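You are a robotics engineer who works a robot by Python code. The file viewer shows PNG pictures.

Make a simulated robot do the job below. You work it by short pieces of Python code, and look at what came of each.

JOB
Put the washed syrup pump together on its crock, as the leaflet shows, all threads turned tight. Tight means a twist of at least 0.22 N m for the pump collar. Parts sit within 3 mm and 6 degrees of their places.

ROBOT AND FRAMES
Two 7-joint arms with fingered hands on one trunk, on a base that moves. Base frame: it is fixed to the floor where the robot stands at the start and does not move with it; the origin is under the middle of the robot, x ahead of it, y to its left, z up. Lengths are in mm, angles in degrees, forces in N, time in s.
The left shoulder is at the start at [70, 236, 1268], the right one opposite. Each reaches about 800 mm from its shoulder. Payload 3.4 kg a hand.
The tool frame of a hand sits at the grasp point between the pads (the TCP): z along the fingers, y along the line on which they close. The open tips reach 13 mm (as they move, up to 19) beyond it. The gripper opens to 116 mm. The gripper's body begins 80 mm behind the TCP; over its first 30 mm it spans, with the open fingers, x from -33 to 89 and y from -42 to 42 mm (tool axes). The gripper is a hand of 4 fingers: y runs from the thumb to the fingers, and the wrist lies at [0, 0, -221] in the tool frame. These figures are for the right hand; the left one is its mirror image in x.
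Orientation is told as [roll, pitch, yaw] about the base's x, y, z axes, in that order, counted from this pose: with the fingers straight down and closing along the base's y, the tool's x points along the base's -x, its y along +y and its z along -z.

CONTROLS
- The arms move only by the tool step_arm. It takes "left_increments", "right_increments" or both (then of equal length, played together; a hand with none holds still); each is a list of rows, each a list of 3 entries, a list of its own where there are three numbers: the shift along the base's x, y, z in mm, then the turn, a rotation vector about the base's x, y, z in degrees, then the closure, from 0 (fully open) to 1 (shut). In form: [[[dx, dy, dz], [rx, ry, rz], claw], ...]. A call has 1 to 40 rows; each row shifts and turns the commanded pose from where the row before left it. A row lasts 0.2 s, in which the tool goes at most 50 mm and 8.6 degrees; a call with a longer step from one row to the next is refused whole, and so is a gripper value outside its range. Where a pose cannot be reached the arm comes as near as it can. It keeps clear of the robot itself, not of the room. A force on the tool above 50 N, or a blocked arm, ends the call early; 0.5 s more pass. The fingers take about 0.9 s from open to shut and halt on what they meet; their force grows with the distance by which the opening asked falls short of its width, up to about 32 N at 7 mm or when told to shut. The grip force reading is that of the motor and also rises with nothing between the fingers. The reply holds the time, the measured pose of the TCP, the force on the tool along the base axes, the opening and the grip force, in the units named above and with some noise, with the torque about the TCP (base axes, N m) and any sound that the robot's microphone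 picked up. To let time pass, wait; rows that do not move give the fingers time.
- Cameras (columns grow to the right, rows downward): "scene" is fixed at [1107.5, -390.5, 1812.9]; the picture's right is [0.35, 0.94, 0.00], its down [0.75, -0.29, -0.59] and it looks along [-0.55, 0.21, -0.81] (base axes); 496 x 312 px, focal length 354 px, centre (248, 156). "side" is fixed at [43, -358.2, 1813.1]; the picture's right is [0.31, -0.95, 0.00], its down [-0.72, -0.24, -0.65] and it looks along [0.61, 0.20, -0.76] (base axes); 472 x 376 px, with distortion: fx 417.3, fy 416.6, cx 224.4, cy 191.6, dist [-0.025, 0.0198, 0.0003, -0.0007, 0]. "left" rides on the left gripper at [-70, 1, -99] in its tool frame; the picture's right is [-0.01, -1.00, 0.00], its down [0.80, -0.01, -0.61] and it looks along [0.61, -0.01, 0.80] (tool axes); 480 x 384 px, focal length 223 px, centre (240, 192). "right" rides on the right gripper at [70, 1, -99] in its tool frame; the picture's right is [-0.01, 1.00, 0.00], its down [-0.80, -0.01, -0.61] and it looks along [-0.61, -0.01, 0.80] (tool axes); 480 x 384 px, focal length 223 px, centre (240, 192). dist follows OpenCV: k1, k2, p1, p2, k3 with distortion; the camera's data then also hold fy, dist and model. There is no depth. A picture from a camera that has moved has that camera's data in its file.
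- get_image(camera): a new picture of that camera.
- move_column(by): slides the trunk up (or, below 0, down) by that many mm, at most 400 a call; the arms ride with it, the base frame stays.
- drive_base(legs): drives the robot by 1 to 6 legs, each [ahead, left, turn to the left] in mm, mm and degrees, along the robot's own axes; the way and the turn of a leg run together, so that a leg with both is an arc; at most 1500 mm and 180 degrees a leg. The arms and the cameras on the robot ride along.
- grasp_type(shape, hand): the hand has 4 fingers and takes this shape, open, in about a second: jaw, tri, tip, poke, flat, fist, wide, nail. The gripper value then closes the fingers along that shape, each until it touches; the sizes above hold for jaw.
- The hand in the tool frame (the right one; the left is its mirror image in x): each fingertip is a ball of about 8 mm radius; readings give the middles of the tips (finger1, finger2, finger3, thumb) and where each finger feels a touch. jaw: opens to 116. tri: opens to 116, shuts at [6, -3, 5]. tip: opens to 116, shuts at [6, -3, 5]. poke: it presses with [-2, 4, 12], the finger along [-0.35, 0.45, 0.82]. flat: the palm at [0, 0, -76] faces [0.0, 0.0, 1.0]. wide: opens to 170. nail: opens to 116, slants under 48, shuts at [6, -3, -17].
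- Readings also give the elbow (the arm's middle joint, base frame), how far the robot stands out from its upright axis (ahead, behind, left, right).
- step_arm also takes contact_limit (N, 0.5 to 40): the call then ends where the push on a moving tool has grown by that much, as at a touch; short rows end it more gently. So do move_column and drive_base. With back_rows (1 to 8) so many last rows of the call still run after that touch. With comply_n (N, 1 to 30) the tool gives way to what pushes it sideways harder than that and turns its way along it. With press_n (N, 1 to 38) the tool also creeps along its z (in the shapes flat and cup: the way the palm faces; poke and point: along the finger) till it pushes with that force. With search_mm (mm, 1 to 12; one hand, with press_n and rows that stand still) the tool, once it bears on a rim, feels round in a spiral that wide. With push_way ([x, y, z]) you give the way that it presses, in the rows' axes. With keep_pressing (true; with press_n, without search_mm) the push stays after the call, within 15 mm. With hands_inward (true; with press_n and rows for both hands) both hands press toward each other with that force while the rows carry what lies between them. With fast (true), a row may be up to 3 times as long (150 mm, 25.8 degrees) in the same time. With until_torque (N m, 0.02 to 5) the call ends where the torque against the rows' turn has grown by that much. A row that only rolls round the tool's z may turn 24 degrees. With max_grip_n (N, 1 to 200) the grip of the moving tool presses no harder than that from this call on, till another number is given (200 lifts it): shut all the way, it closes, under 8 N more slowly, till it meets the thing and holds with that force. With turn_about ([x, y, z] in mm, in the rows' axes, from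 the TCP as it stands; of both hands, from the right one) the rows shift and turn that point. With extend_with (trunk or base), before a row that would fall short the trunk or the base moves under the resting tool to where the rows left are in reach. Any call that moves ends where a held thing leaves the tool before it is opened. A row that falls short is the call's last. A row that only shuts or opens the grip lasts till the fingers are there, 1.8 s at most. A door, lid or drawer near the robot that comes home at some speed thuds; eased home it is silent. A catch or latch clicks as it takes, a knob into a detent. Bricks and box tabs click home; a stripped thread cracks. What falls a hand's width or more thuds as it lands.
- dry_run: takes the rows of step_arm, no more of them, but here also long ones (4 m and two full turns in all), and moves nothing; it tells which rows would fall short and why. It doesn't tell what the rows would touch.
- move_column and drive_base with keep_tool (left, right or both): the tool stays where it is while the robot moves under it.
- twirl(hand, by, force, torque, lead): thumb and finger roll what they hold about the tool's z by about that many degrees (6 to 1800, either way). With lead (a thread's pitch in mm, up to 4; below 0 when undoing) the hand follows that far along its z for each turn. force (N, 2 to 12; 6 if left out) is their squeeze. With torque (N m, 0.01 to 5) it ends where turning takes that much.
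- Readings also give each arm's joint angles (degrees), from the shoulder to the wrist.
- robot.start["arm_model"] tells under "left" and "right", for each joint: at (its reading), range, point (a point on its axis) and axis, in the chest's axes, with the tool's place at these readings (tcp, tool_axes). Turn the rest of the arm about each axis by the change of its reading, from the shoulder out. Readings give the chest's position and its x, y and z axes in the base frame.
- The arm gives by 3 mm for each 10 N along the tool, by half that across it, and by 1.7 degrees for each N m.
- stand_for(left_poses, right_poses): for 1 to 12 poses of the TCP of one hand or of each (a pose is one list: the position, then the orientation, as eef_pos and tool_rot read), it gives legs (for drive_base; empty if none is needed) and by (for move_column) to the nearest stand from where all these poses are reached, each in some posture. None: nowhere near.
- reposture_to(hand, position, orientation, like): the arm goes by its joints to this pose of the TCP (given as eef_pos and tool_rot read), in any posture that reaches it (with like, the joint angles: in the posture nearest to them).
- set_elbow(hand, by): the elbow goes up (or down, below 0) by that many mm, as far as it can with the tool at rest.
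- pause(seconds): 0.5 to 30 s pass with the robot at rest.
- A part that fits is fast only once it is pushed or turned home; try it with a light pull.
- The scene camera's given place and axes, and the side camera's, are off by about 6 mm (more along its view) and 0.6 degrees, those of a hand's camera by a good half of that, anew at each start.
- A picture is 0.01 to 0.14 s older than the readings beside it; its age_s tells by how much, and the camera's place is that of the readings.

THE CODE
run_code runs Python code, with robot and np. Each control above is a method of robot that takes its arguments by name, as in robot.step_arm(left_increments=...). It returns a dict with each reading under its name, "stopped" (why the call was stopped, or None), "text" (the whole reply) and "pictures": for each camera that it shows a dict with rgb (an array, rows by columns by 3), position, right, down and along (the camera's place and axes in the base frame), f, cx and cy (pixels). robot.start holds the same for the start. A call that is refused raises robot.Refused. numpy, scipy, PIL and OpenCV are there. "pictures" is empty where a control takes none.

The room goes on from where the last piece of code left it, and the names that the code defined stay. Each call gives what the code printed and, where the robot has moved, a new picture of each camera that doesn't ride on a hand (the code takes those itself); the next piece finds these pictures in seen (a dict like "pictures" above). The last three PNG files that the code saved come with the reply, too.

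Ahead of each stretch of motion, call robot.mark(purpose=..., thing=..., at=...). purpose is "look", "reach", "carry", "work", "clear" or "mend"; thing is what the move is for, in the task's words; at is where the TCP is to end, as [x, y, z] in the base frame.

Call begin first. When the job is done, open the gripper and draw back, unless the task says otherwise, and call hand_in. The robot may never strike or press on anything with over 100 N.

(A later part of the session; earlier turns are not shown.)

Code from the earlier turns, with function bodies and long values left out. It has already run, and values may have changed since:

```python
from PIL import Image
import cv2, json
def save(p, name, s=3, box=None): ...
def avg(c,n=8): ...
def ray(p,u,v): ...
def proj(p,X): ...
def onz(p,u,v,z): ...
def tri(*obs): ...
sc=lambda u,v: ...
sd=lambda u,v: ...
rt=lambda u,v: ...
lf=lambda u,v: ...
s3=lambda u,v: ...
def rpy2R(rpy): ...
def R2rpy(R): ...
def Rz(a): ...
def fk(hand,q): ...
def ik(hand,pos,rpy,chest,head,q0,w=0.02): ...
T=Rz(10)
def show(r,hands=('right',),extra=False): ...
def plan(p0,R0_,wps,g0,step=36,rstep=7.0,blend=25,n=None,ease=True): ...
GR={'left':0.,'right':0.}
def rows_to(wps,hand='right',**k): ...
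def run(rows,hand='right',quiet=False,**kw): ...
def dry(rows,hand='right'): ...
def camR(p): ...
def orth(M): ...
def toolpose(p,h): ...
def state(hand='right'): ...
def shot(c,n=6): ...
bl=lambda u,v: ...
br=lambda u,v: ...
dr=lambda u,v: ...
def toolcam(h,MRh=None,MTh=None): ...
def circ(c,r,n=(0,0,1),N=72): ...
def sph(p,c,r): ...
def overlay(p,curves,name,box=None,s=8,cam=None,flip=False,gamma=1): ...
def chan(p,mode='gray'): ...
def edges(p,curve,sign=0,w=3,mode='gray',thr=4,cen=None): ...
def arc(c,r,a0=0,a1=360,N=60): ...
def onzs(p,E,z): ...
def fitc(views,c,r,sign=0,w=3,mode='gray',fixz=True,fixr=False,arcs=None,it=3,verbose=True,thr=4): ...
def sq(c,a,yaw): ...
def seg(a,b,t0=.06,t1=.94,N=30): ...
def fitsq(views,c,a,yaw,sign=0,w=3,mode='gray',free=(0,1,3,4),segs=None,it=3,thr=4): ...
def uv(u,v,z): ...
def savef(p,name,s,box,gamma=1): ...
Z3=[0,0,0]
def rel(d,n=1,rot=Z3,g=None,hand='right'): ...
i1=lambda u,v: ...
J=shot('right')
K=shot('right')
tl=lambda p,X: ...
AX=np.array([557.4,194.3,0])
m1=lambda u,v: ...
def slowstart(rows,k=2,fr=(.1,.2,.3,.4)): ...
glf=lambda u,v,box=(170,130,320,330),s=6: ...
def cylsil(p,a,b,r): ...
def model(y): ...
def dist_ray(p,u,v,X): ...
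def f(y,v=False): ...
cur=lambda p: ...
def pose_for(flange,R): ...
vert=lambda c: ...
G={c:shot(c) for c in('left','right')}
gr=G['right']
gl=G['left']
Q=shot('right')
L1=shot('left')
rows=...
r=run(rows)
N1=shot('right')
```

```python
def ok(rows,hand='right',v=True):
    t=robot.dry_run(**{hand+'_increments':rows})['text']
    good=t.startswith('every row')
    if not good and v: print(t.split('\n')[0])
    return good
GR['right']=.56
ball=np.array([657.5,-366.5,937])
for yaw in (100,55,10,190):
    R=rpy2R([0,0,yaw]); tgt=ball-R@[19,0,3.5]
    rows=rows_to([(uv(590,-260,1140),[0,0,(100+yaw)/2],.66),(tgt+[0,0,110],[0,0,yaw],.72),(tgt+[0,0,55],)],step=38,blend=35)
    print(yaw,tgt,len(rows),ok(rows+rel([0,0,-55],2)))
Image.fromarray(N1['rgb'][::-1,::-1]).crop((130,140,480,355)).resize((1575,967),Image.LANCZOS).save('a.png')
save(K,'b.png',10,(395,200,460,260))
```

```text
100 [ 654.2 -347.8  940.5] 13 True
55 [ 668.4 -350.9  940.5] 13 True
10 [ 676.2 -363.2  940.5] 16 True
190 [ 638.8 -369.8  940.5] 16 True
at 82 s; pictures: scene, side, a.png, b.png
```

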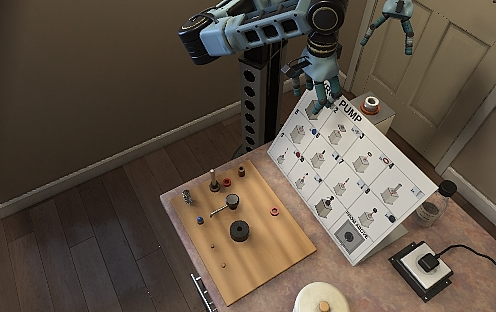

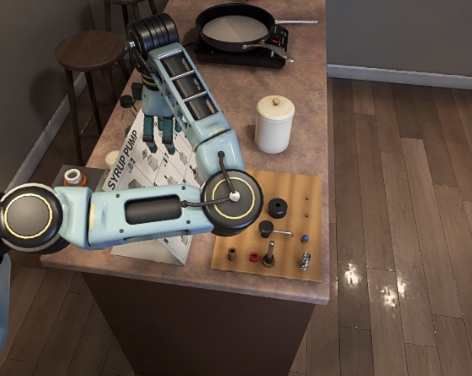

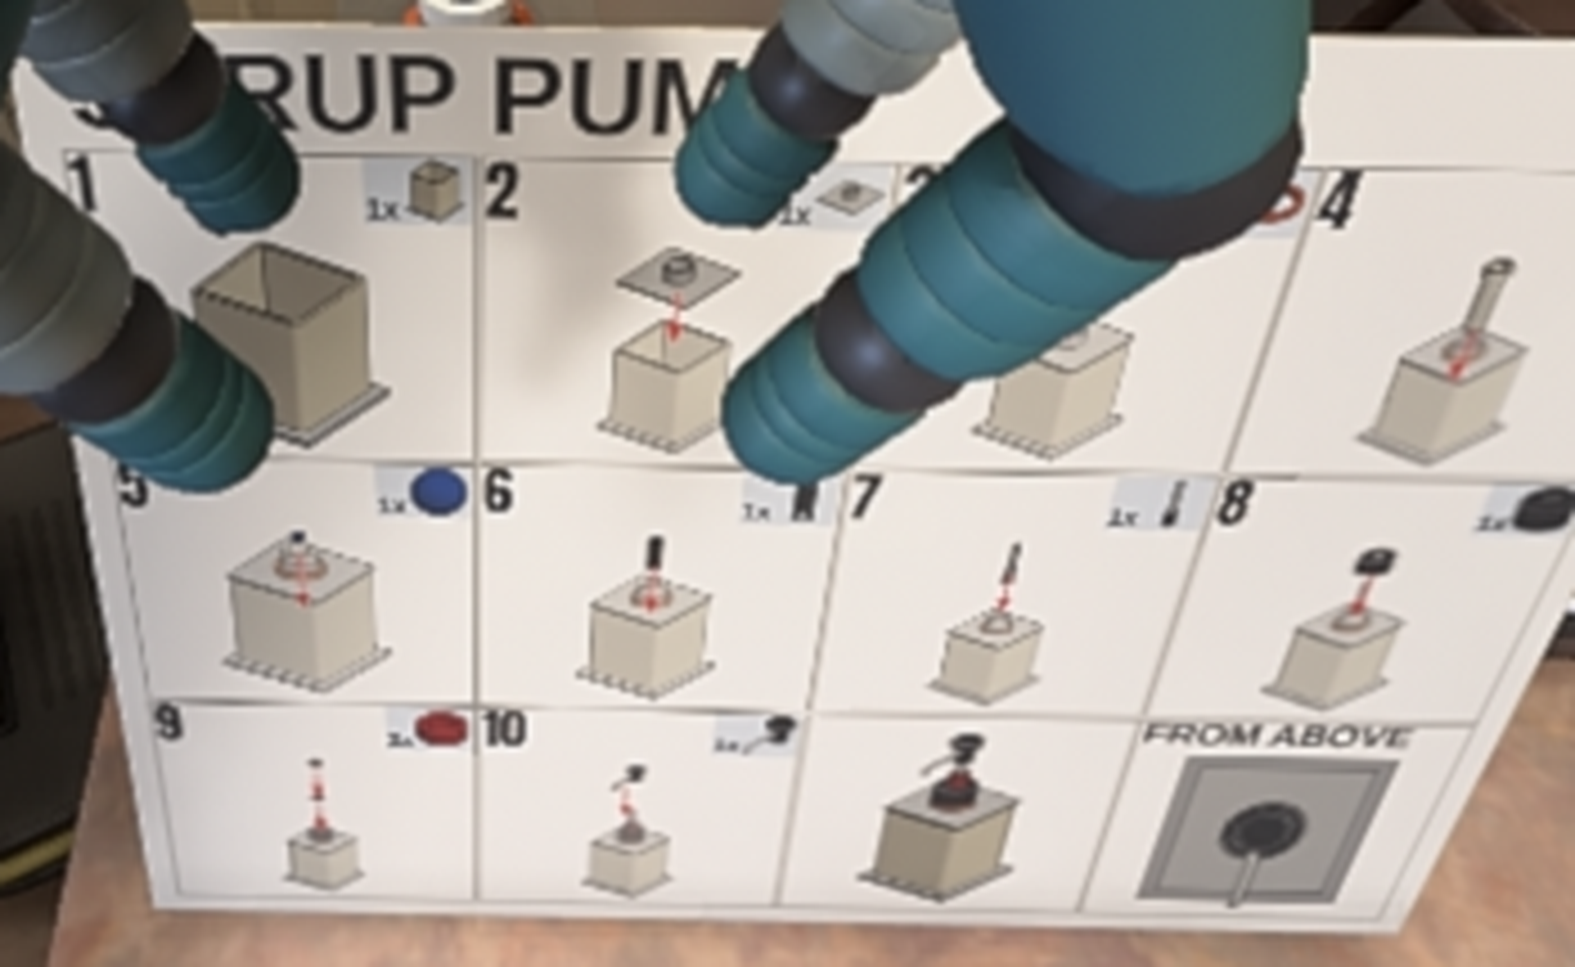

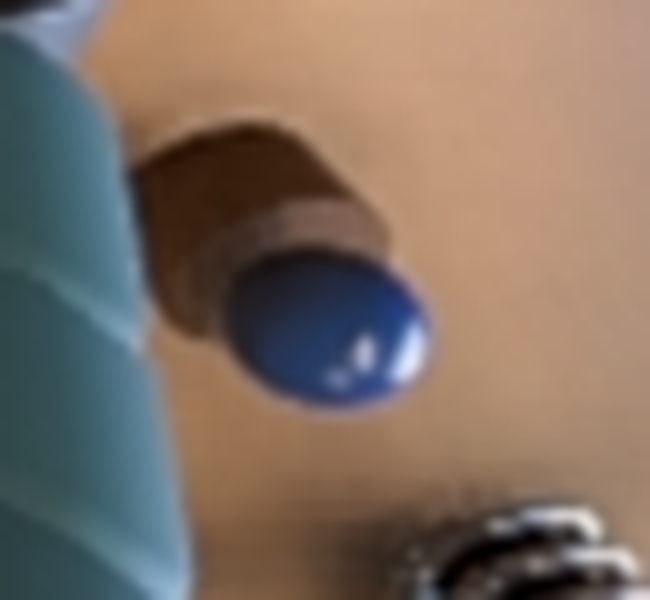

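```python
def go(rows,hand='right',**kw):
    if not ok(rows,hand): raise RuntimeError('not run')
    return run(rows,hand,**kw)
R100=rpy2R([0,0,100]); ball=np.array([657.5,-366.5,938])
tgt=ball-R100@[-19,0,3.5]
robot.mark(purpose='reach',thing='ball',at=tgt.round().tolist())
r=go(rows_to([(uv(590,-270,1140),[0,0,100],.66),(tgt+[0,0,105],None,.74),(tgt+[0,0,40],)],step=38,blend=35))
N2=shot('right'); print(N2['tcp'],R2rpy(N2['R']))
save(N2,'a.png',3)
```

```text
t 86.6 stopped: None
  right pos [661.6, -386.9, 977.9] rot [0.0, 0.2, 99.8] F [0.5, -0.3, 0.3] M [-0.01, 0.02, 0.02] gap 28.9 grip 0.1
    q [-40.1, 67.3, 47.0, 44.9, -105.6, 80.9, -34.8] elbow [397.5, -232.9, 1255.4] tips [[18.2, 22.9, 4.8], [-19.2, 22.6, 5.9], [-18.7, -22.9, 4.7], [18.3, -22.7, 4.2]]
  > right joints allow a turn about the tool's z of: [210.0, -130.0]
[ 661.9 -387.4  979.1] [-0.   0.1 99.7]
at 87 s; pictures: scene, side, a.png
```

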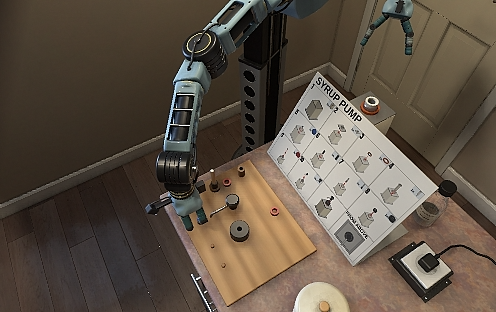

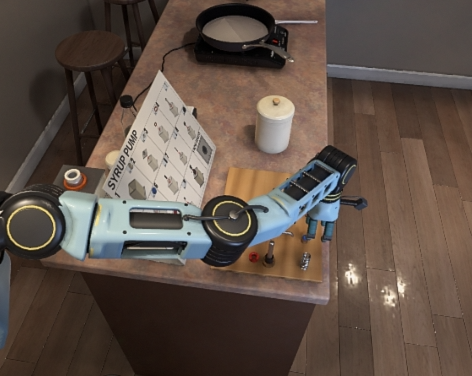

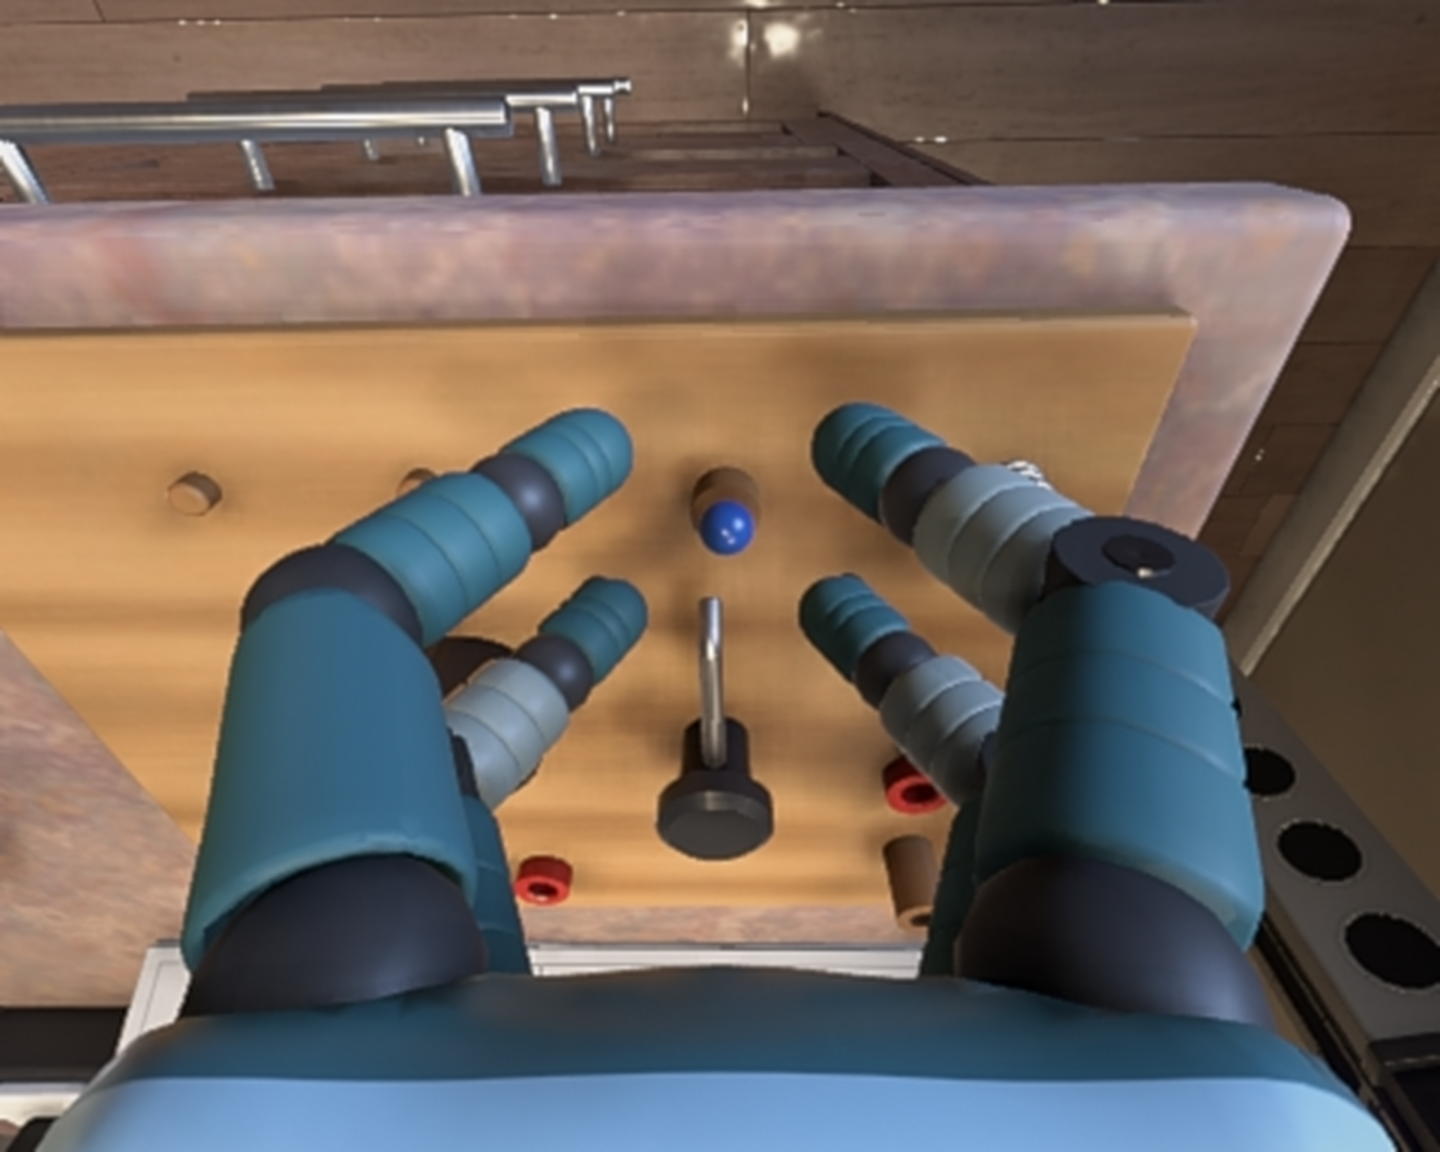

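```python
def cor(p):
    q=dict(p)
    if 'R' not in q: q['tcp'],q['R']=toolpose(p,'right')
    q['position']=p['position']+q['R']@[1.4,0,0]; return q
def blob(p,u,v,mode='blue',h=16):
    I=chan(p,mode); x0,y0=int(u-h),int(v-h); W=cv2.resize(I[y0:y0+2*h,x0:x0+2*h],None,fx=8,fy=8,interpolation=cv2.INTER_CUBIC)
    th=(np.percentile(W,93)+np.percentile(W,30))/2; m=(W>th).astype(np.uint8)
    cs,_=cv2.findContours(m,cv2.RETR_EXTERNAL,cv2.CHAIN_APPROX_NONE); c=cv2.convexHull(max(cs,key=cv2.contourArea))
    (a,b),(d1,d2),_=cv2.fitEllipse(c); return x0+(a+.5)/8,y0+(b+.5)/8,min(d1,d2)/8
bs=[(cor(N2),*blob(N2,242,176)),(cor(J),*blob(J,458,264,h=19)),(cor(K),*blob(K,427.5,232.5,h=17))]
X,e=tri(*[b[:3] for b in bs]); print(X,e,[b[3]*((X-b[0]['position'])@b[0]['along'])/223.4 for b in bs])
n2=cor(N2)
xt=fitc([n2],[*X[:2],922],8.5,+1,arcs=[[(-170,10)]],w=3)
for z in (936,938,940,942): print(onz(n2,*bs[0][1:3],z))
overlay(n2,[sph(n2,X,6.5),circ(xt[:3],xt[3]),circ(xt[:3]+[0,0,12],xt[3])],'a.png')
overlay(cor(K),[sph(cor(K),X,6.5),circ(xt[:3],xt[3]),circ(xt[:3]+[0,0,12],xt[3])],'b.png')
```

```text
[ 656.7 -368.6  938.1] [0.8 0.7 1.1] [np.float64(12.484440973007038), np.float64(12.906017857255128), np.float64(12.968819440019175)]
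circle c=(656.77 -367.17 922.00) r=8.94  n=[35] rms=0.11px
[ 656.  -366.5  936. ]
[ 656.2 -367.8  938. ]
[ 656.5 -369.1  940. ]
[ 656.7 -370.4  942. ]
a.png box (216, 141, 267, 197) s 16
b.png box (390, 200, 453, 256) s 16
at 87 s; pictures: a.png, b.png
```

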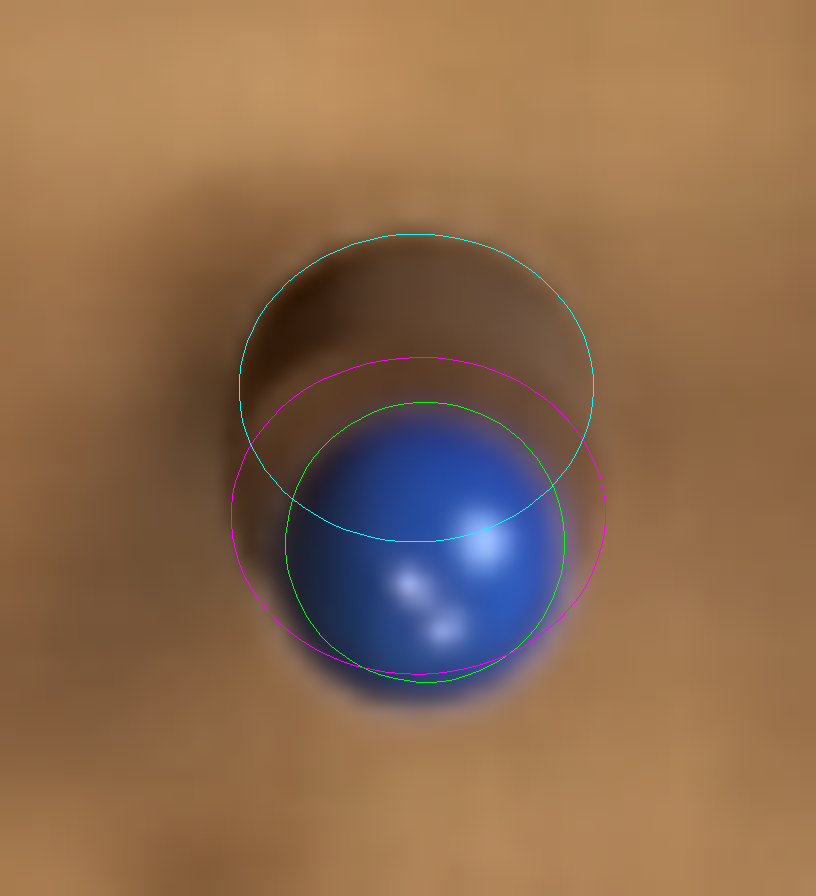

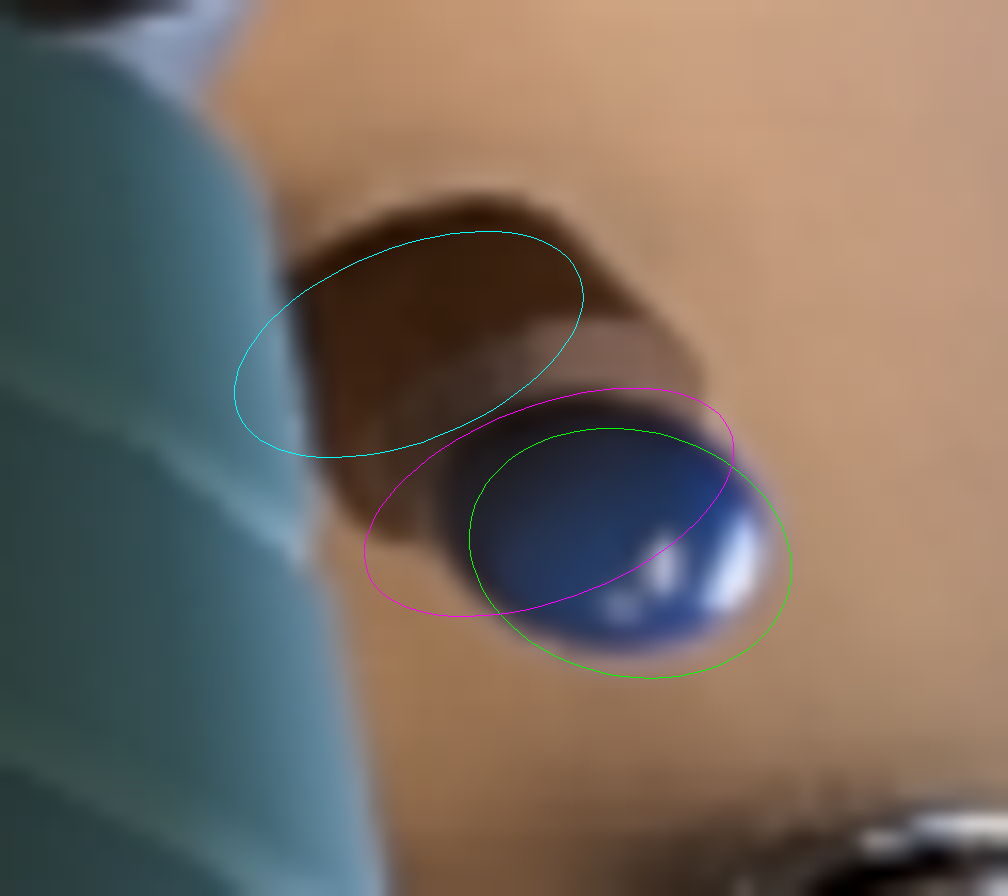

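```python
ball=np.array([656.3,-367.6,937.5])
tgt=ball-R100@[-19,0,5]
r=go(rows_to([(tgt,[0,0,100],.79)],step=18))
N3=shot('right'); n3=cor(N3); print(N3['tcp'],R2rpy(N3['R']))
b3=(n3,*blob(N3,*proj(n3,ball),h=19)); print(b3[1:])
X,e=tri(bs[0][:3],b3[:3]); print(X,e,tl(n3,X))
for z in (936,937.5,939): print(tl(n3,onz(n3,*b3[1:3],z)), b3[3]*((onz(n3,*b3[1:3],z)-n3['position'])@n3['along'])/223.4)
save(N3,'a.png',8,(170,120,310,250))
S=shot('scene'); save(S,'b.png',12,(165,180,235,240))
```

```text
t 87.8 stopped: None
  right pos [659.2, -385.1, 942.0] rot [0.0, 0.1, 99.8] F [-0.7, -0.8, 0.0] M [-0.03, 0.01, 0.03] gap 23.3 grip 0.2
    q [-34.6, 67.2, 38.4, 40.9, -103.6, 76.9, -36.5] elbow [405.2, -227.0, 1239.6] tips [[18.7, 19.6, 4.7], [-19.2, 19.6, 4.2], [-18.6, -19.9, 4.5], [18.5, -20.1, 5.3]]
  > right joints allow a turn about the tool's z of: [210.0, -130.0]
[ 658.9 -386.1  942.7] [-0.1 -0.  99.8]
(239.1560821533203, 206.7302360534668, 20.445547103881836)
[ 656.6 -369.9  941.3] [0. 0.] [-16.3  -0.5   1.3]
[-21.   -0.5   6.7] 12.84031678531611
[-19.7  -0.5   5.2] 12.658440571247404
[-18.4  -0.5   3.7] 12.476564357178699
at 88 s; pictures: scene, side, a.png, b.png
```

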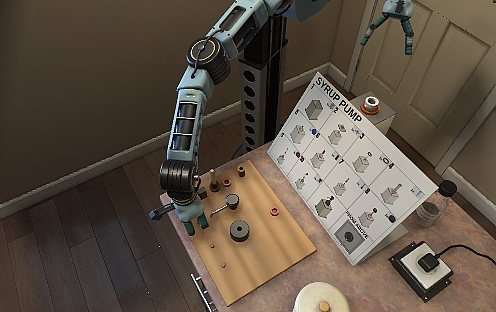

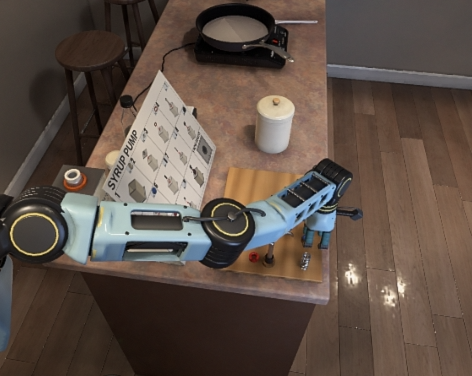

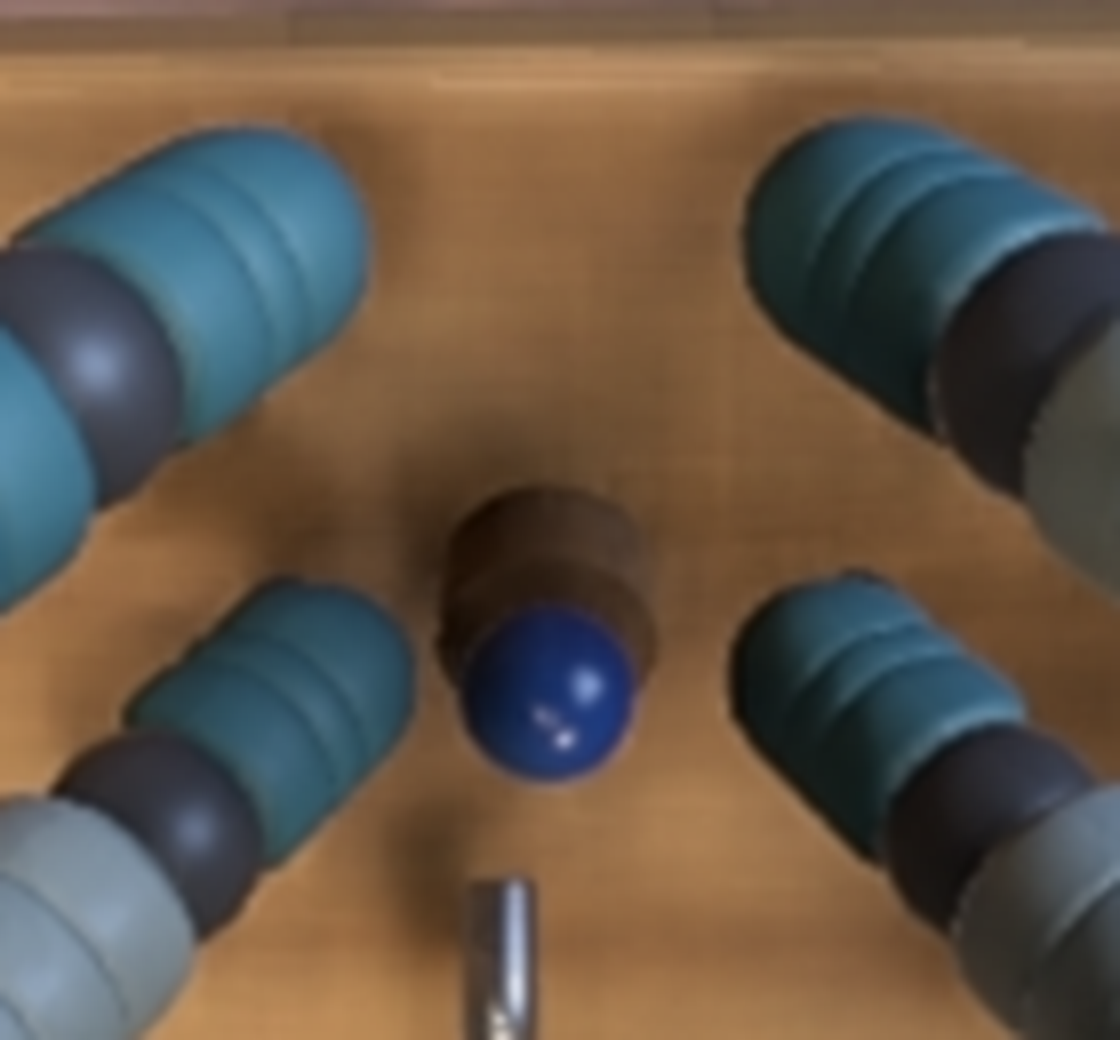

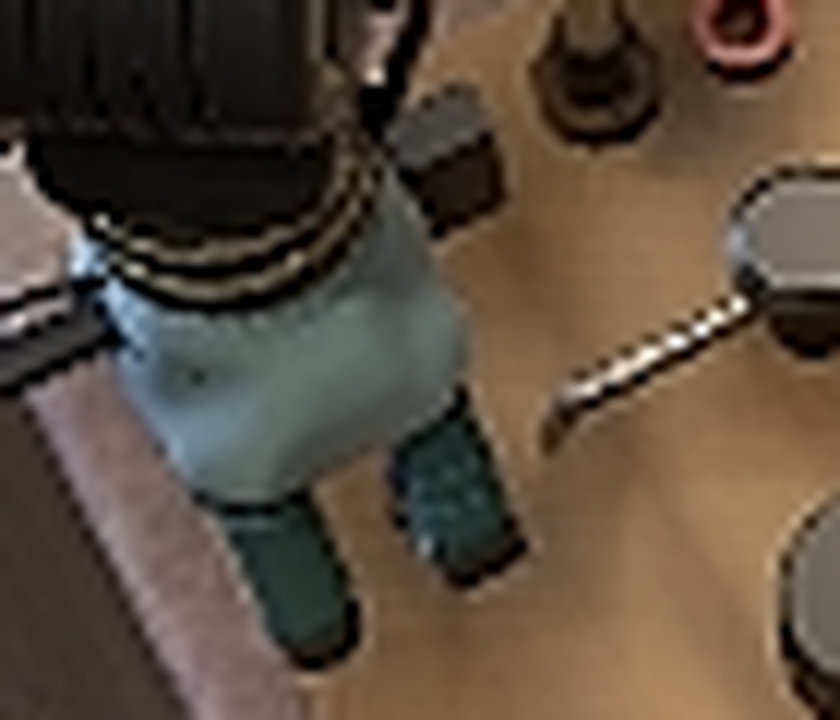

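```python
def cor(p):
    q=dict(p)
    if 'R' not in q: q['tcp'],q['R']=toolpose(p,'right')
    q['position']=p['position']+q['R']@[1.4,-.7,0]; return q
r=run(rel(R100@[-.6,-1.5,0],1)+rel(Z3,1,g=1.),max_grip_n=4)
N4=shot('right'); save(N4,'a.png',8,(170,120,310,250))
```

```text
t 89.3 stopped: None
  right pos [659.9, -383.8, 942.1] rot [0.1, 0.1, 100.4] F [0.3, 0.1, 0.0] M [-0.01, -0.03, 0.0] gap 0.9 grip 4.4
    q [-34.1, 67.5, 37.8, 40.8, -103.6, 77.0, -36.7] elbow [408.3, -225.5, 1240.6] tips [[18.9, 7.9, 4.2], [-19.0, 13.2, 5.2], [-19.5, -12.8, 5.3], [17.9, -4.8, 4.2]]
  > right_touch: [-, [-19.3, 6.5, 5.3], [-19.3, -6.7, 5.3], -]
  > right joints allow a turn about the tool's z of: [210.0, -130.0]
at 89 s; pictures: scene, side, a.png
```

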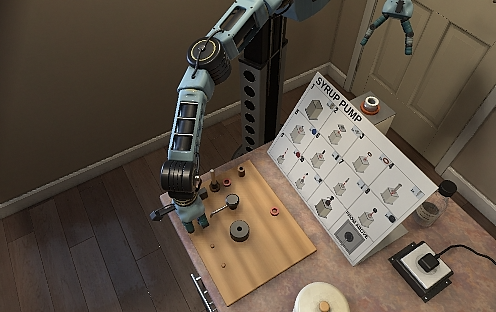

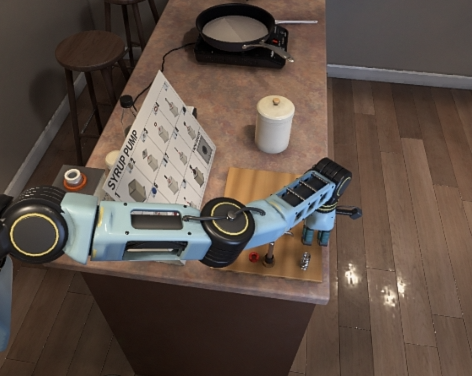

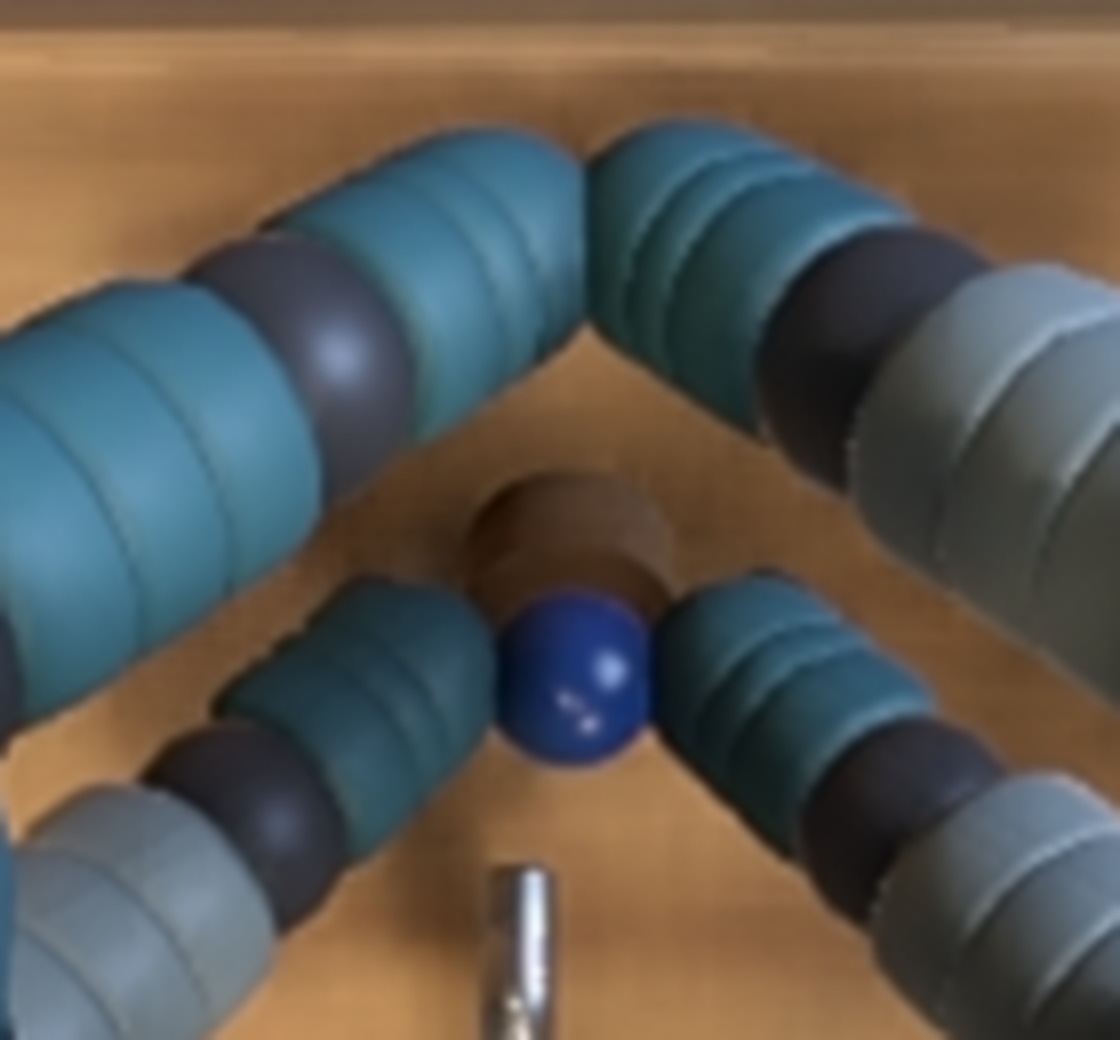

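```python
AXt=np.array([556.0,194.0,0])
def carry_path(p0,end,yaw=100,lift=60,uc=620,zc=1240,zmid=1190,R=None,g=None):
    p0=np.array(p0); a=T.T@p0; e=T.T@np.array(end,float)
    w=[(p0+[0,0,lift],),(uv((a[0]+uc)/2,-230,zmid),),(uv(uc,-90,zc),[0,0,yaw]),(uv((uc+e[0])/2,20,zc),),(np.array([end[0],end[1],max(end[2]+25,min(zc-45,end[2]+70))]),),(np.array(end,float),)]
    return w
endB=AXt+[0,0,1112]-R100@[-19.3,0,0]
for uc,zc,zm in [(600,1240,1180),(640,1235,1170),(680,1235,1160)]:
    rows=rows_to(carry_path(N4['tcp'],endB,uc=uc,zc=zc,zmid=zm),step=32,blend=35); print(uc,len(rows),ok(rows))
```

```text
600 27 True
640 27 True
680 27 True
at 89 s; pictures: scene, side
```

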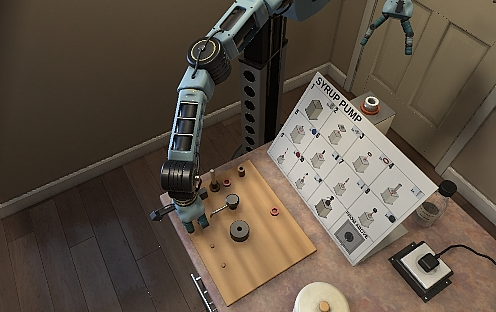

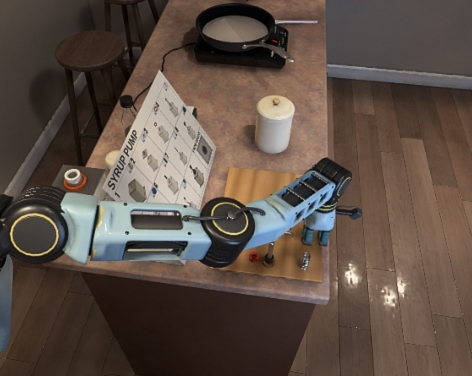

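```python
robot.mark(purpose='carry',thing='ball',at=[round(endB[0]),round(endB[1]),1097])
r=run(rel([0,0,6],1)+rel([0,0,14],1))
tch=r['right_touch']; print(tch)
N5=shot('right',3); bb=blob(N5,242,205,h=19); print(bb, blob(N4,242,205,h=19))
if abs(bb[1]-205)<2.5:
    r=go(rows_to(carry_path(N5['tcp'],endB,lift=40,uc=620,zc=1240,zmid=1175),step=30,blend=35))
    G={c:shot(c) for c in('left','right')}; gr=cor(G['right']); gl=G['left']; print(gr['tcp'],R2rpy(gr['R']))
    save(gr,'a.png',6,(150,90,330,270)); savef(gl,'b.png',10,(190,130,300,240))
    li=fitsq([gr],AXt+[0,0,1050.5],110,10.3,-1,w=4,mode=2,free=(0,1,2,4)); print(tl(gr,li))
```

```text
t 90.3 stopped: None
  right pos [659.9, -385.6, 963.7] rot [0.1, 0.1, 100.4] F [0.4, 0.4, 0.2] M [0.01, 0.02, 0.01] gap 1.3 grip 4.6
    q [-40.2, 67.4, 45.0, 44.6, -104.0, 79.5, -35.2] elbow [397.5, -233.5, 1245.6] tips [[18.9, 7.9, 4.2], [-19.0, 13.2, 5.2], [-19.5, -12.8, 5.3], [17.9, -4.8, 4.2]]
  > right_touch: [-, [-18.4, 6.4, 5.1], [-19.5, -6.9, 4.7], -]
  > right joints allow a turn about the tool's z of: [210.0, -130.0]
[None, [-18.4, 6.4, 5.1], [-19.5, -6.9, 4.7], None]
(230.91617965698242, 206.43020820617676, 24.84697151184082) (230.36648654937744, 206.01188278198242, 25.631864547729492)
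t 97.1 stopped: None
  right pos [560.6, 175.6, 1111.0] rot [-0.2, 0.1, 99.8] F [0.2, -1.0, -0.2] M [0.0, 0.04, -0.04] gap 1.3 grip 3.9
    q [-49.6, 117.6, 46.2, 124.4, -79.3, 74.8, 78.4] elbow [518.6, -119.7, 1405.5] tips [[18.9, 7.9, 4.2], [-19.0, 13.2, 5.2], [-19.5, -12.8, 5.3], [17.9, -4.8, 4.2]]
  > right_touch: [-, [-19.4, 6.3, 4.2], [-18.1, -7.9, 5.3], -]
  > right joints allow a turn about the tool's z of: [100.0, -250.0]
[ 559.9  175.5 1111.1] [-0.2  0.1 99.7]
square c=(555.91 193.82 1049.07) a=110.00 yaw=10.28 n=72 rms=0.24
[-18.8   1.1  62. ]
at 97 s; pictures: scene, side, a.png, b.png
```

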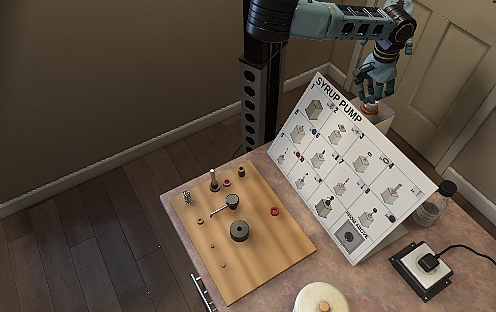

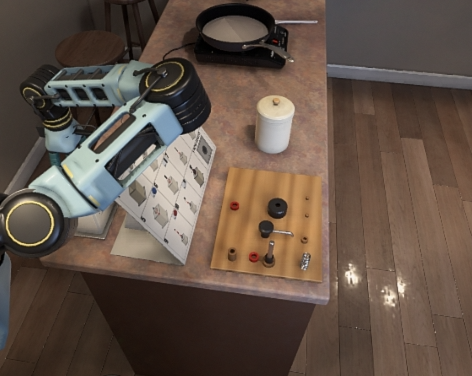

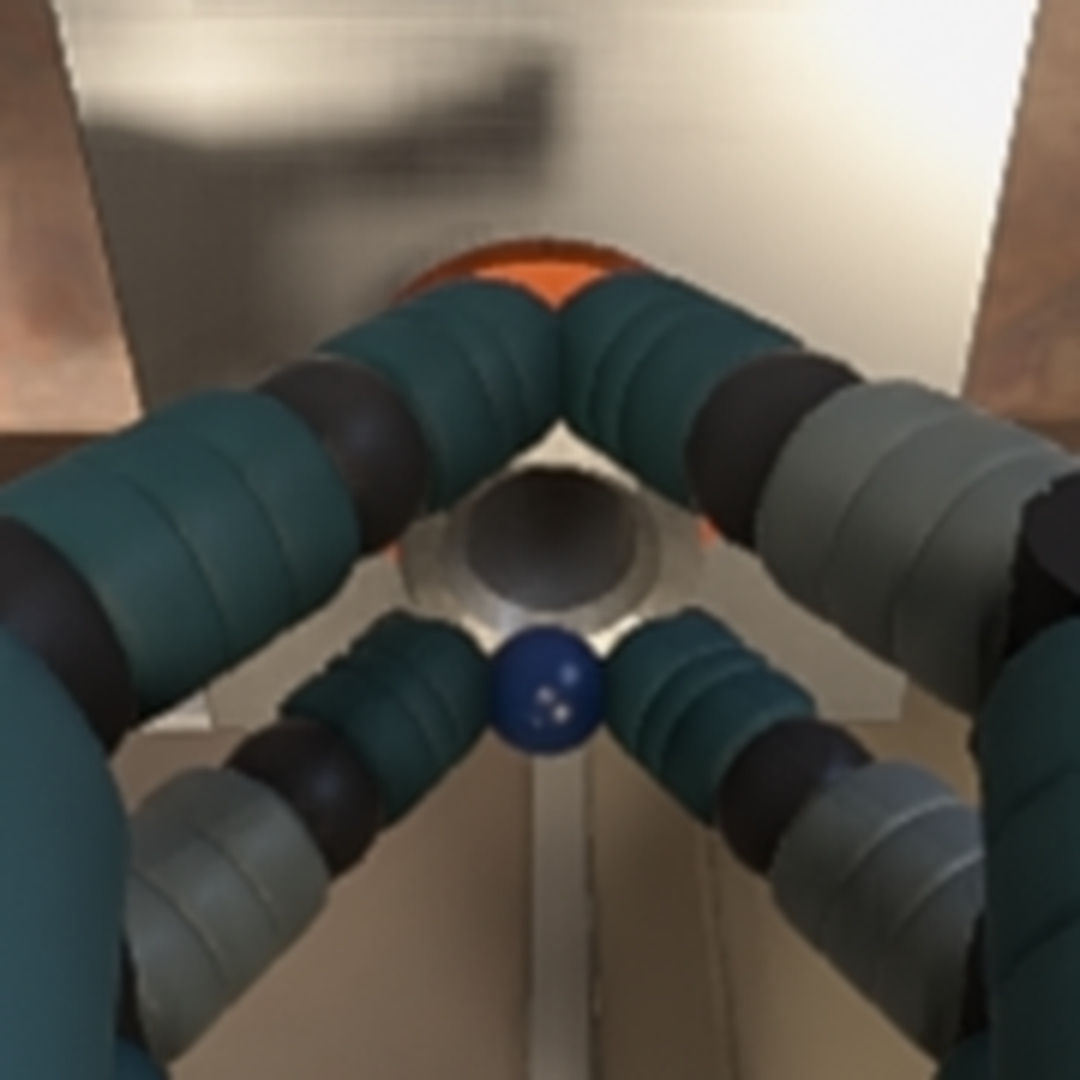

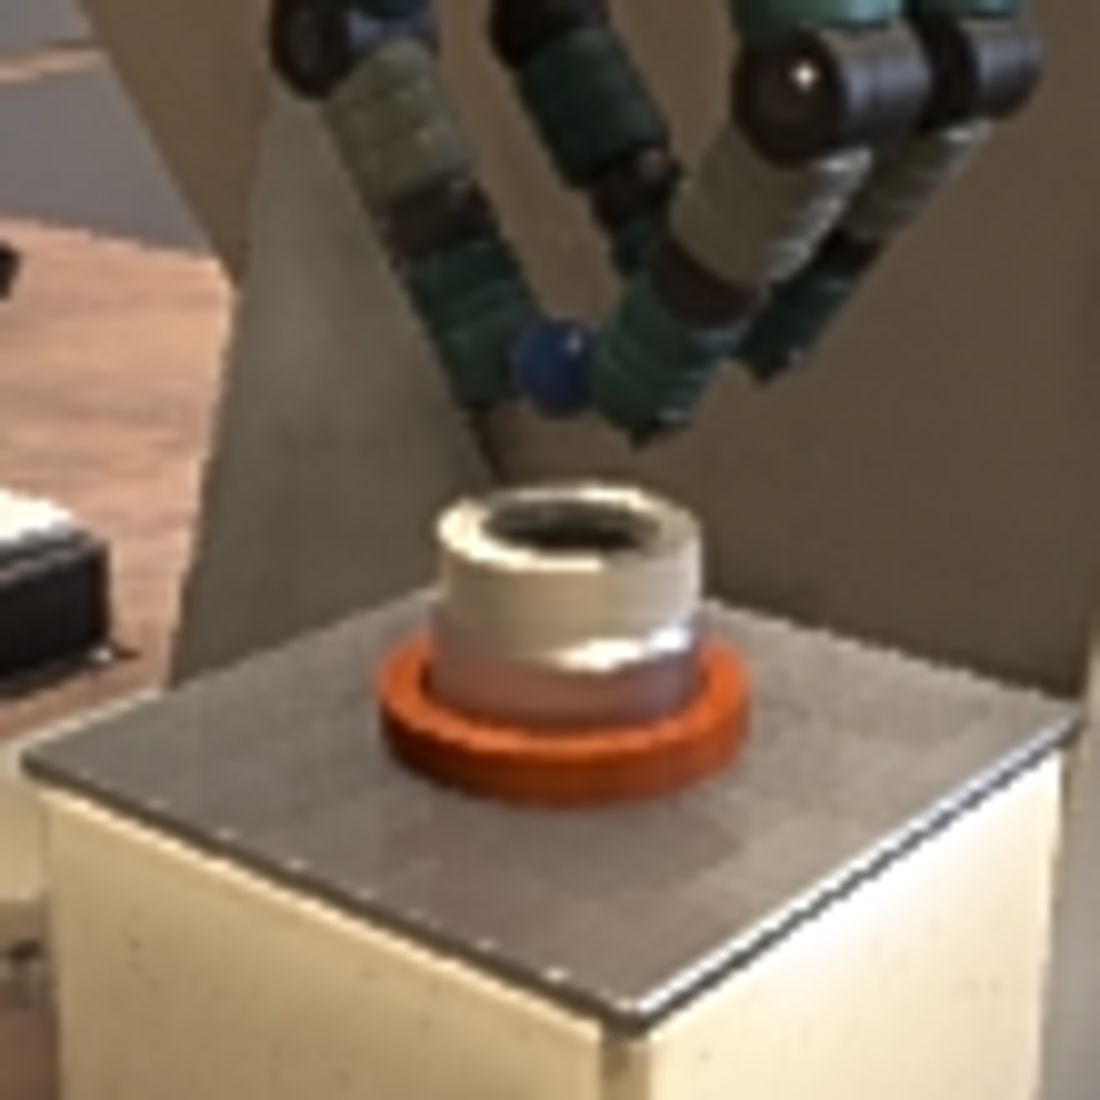

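```python
r=run(rel(gr['R']@[.6,1.1,7],1)+rel([0,0,-6],2)+rel(Z3,1),quiet=True)
L1=shot('left',3); savef(L1,'a.png',8,(190,130,300,240))
robot.mark(purpose='clear',thing='ball',at=[560,175,1098])
r=run(rel(Z3,1,g=.87)+rel(Z3,1,g=.8)+rel(Z3,1,g=.72)+rel(Z3,1,g=.72))
G={c:shot(c) for c in('left','right')}; gr=cor(G['right']); gl=G['left']
save(gr,'b.png',4,(110,70,370,290)); savef(gl,'c.png',6,(170,90,320,240))
```

```text
t 99.8 stopped: None
  right pos [559.0, 175.8, 1099.9] rot [-0.2, 0.1, 99.8] F [0.8, 0.3, 0.1] M [-0.01, 0.01, -0.02] gap 32.5 grip 0.0
    q [-47.6, 119.5, 41.7, 124.6, -79.3, 71.2, 78.6] elbow [519.0, -114.5, 1415.4] tips [[18.8, 23.9, 4.5], [-20.0, 24.4, 4.3], [-19.2, -24.6, 5.3], [18.1, -23.4, 3.9]]
  > right joints allow a turn about the tool's z of: [100.0, -250.0]
at 100 s; pictures: scene, side, a.png, b.png, c.png
```

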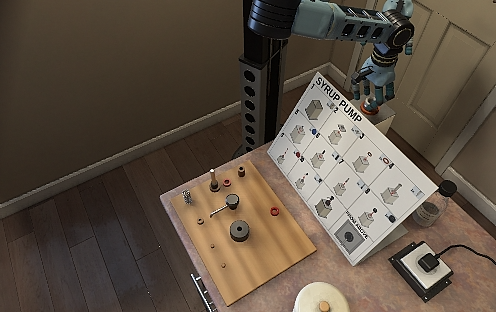

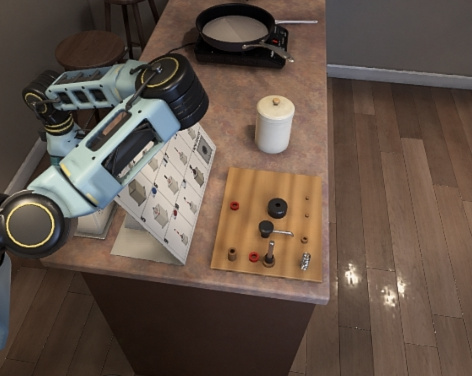

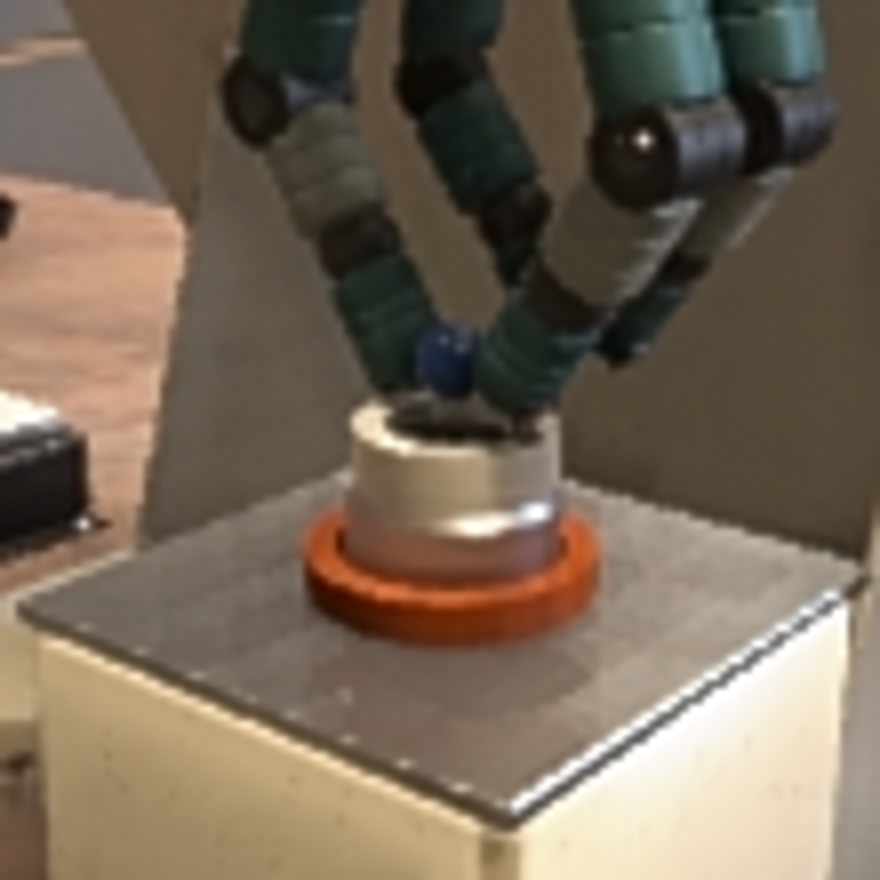

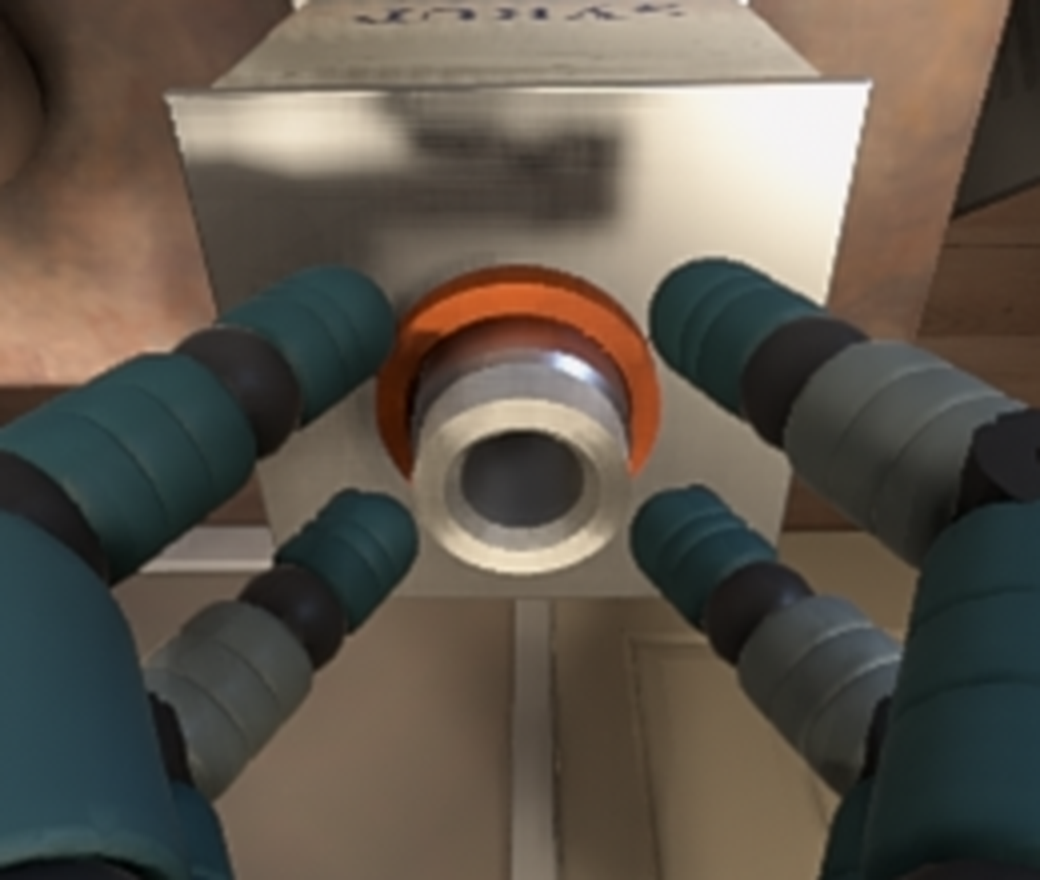

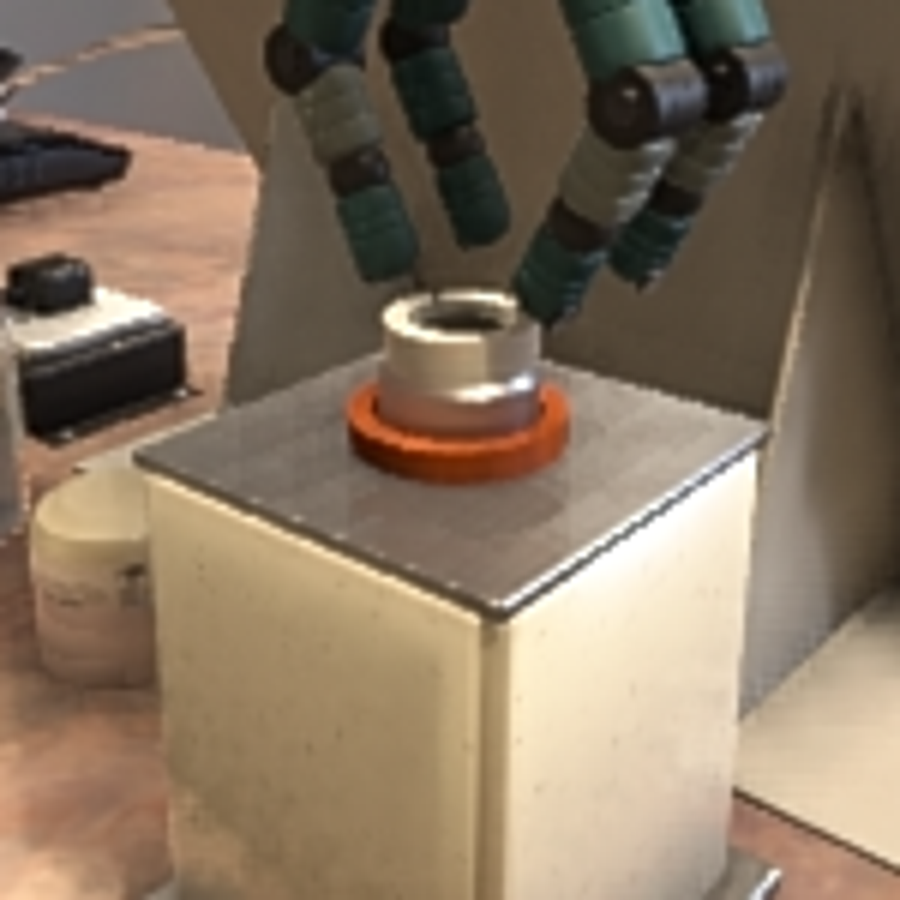

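```python
def back_path(p0,end,yaw=100,uc=620,zc=1238,zmid=1165,g=None,pre=60):
    e=T.T@np.array(end,float); a=T.T@np.array(p0,float)
    return [(np.array([p0[0],p0[1],max(p0[2]+25,zc-45)]),),(uv((uc+a[0])/2,20,zc),),(uv(uc,-85,zc),),(uv((e[0]+uc)/2,-235,zmid),[0,0,yaw],g),(np.array(end,float)+[0,0,pre],),(np.array(end,float),)]
spr=np.array([585,-379.5,0]); endS=spr-R100@[19,0,0]+[0,0,1020]
robot.mark(purpose='reach',thing='spring',at=[round(endS[0]),round(endS[1]),965])
rows=rows_to(back_path(gr['tcp'],endS,g=.7),step=38,blend=35)
r=go(rows)
S1=shot('right'); s1=cor(S1); print(S1['tcp'],R2rpy(S1['R']))
save(S1,'a.png',3); save(S1,'b.png',12,(200,80,280,170))
```

```text
t 104.9 stopped: None
  right pos [580.5, -362.5, 1018.8] rot [-0.1, 0.1, 100.1] F [0.5, 0.2, 0.1] M [0.01, -0.02, -0.05] gap 34.3 grip 0.0
    q [-54.2, 45.5, 73.9, 81.2, -115.8, 96.1, -26.6] elbow [294.7, -250.0, 1218.7] tips [[18.9, 25.3, 5.2], [-18.7, 25.3, 5.4], [-18.1, -24.7, 4.6], [17.8, -24.8, 4.1]]
  > right joints allow a turn about the tool's z of: [220.0, -140.0]
[ 582.1 -362.6 1019.1] [ -0.1   0.1 100. ]
at 105 s; pictures: scene, side, a.png, b.png
```

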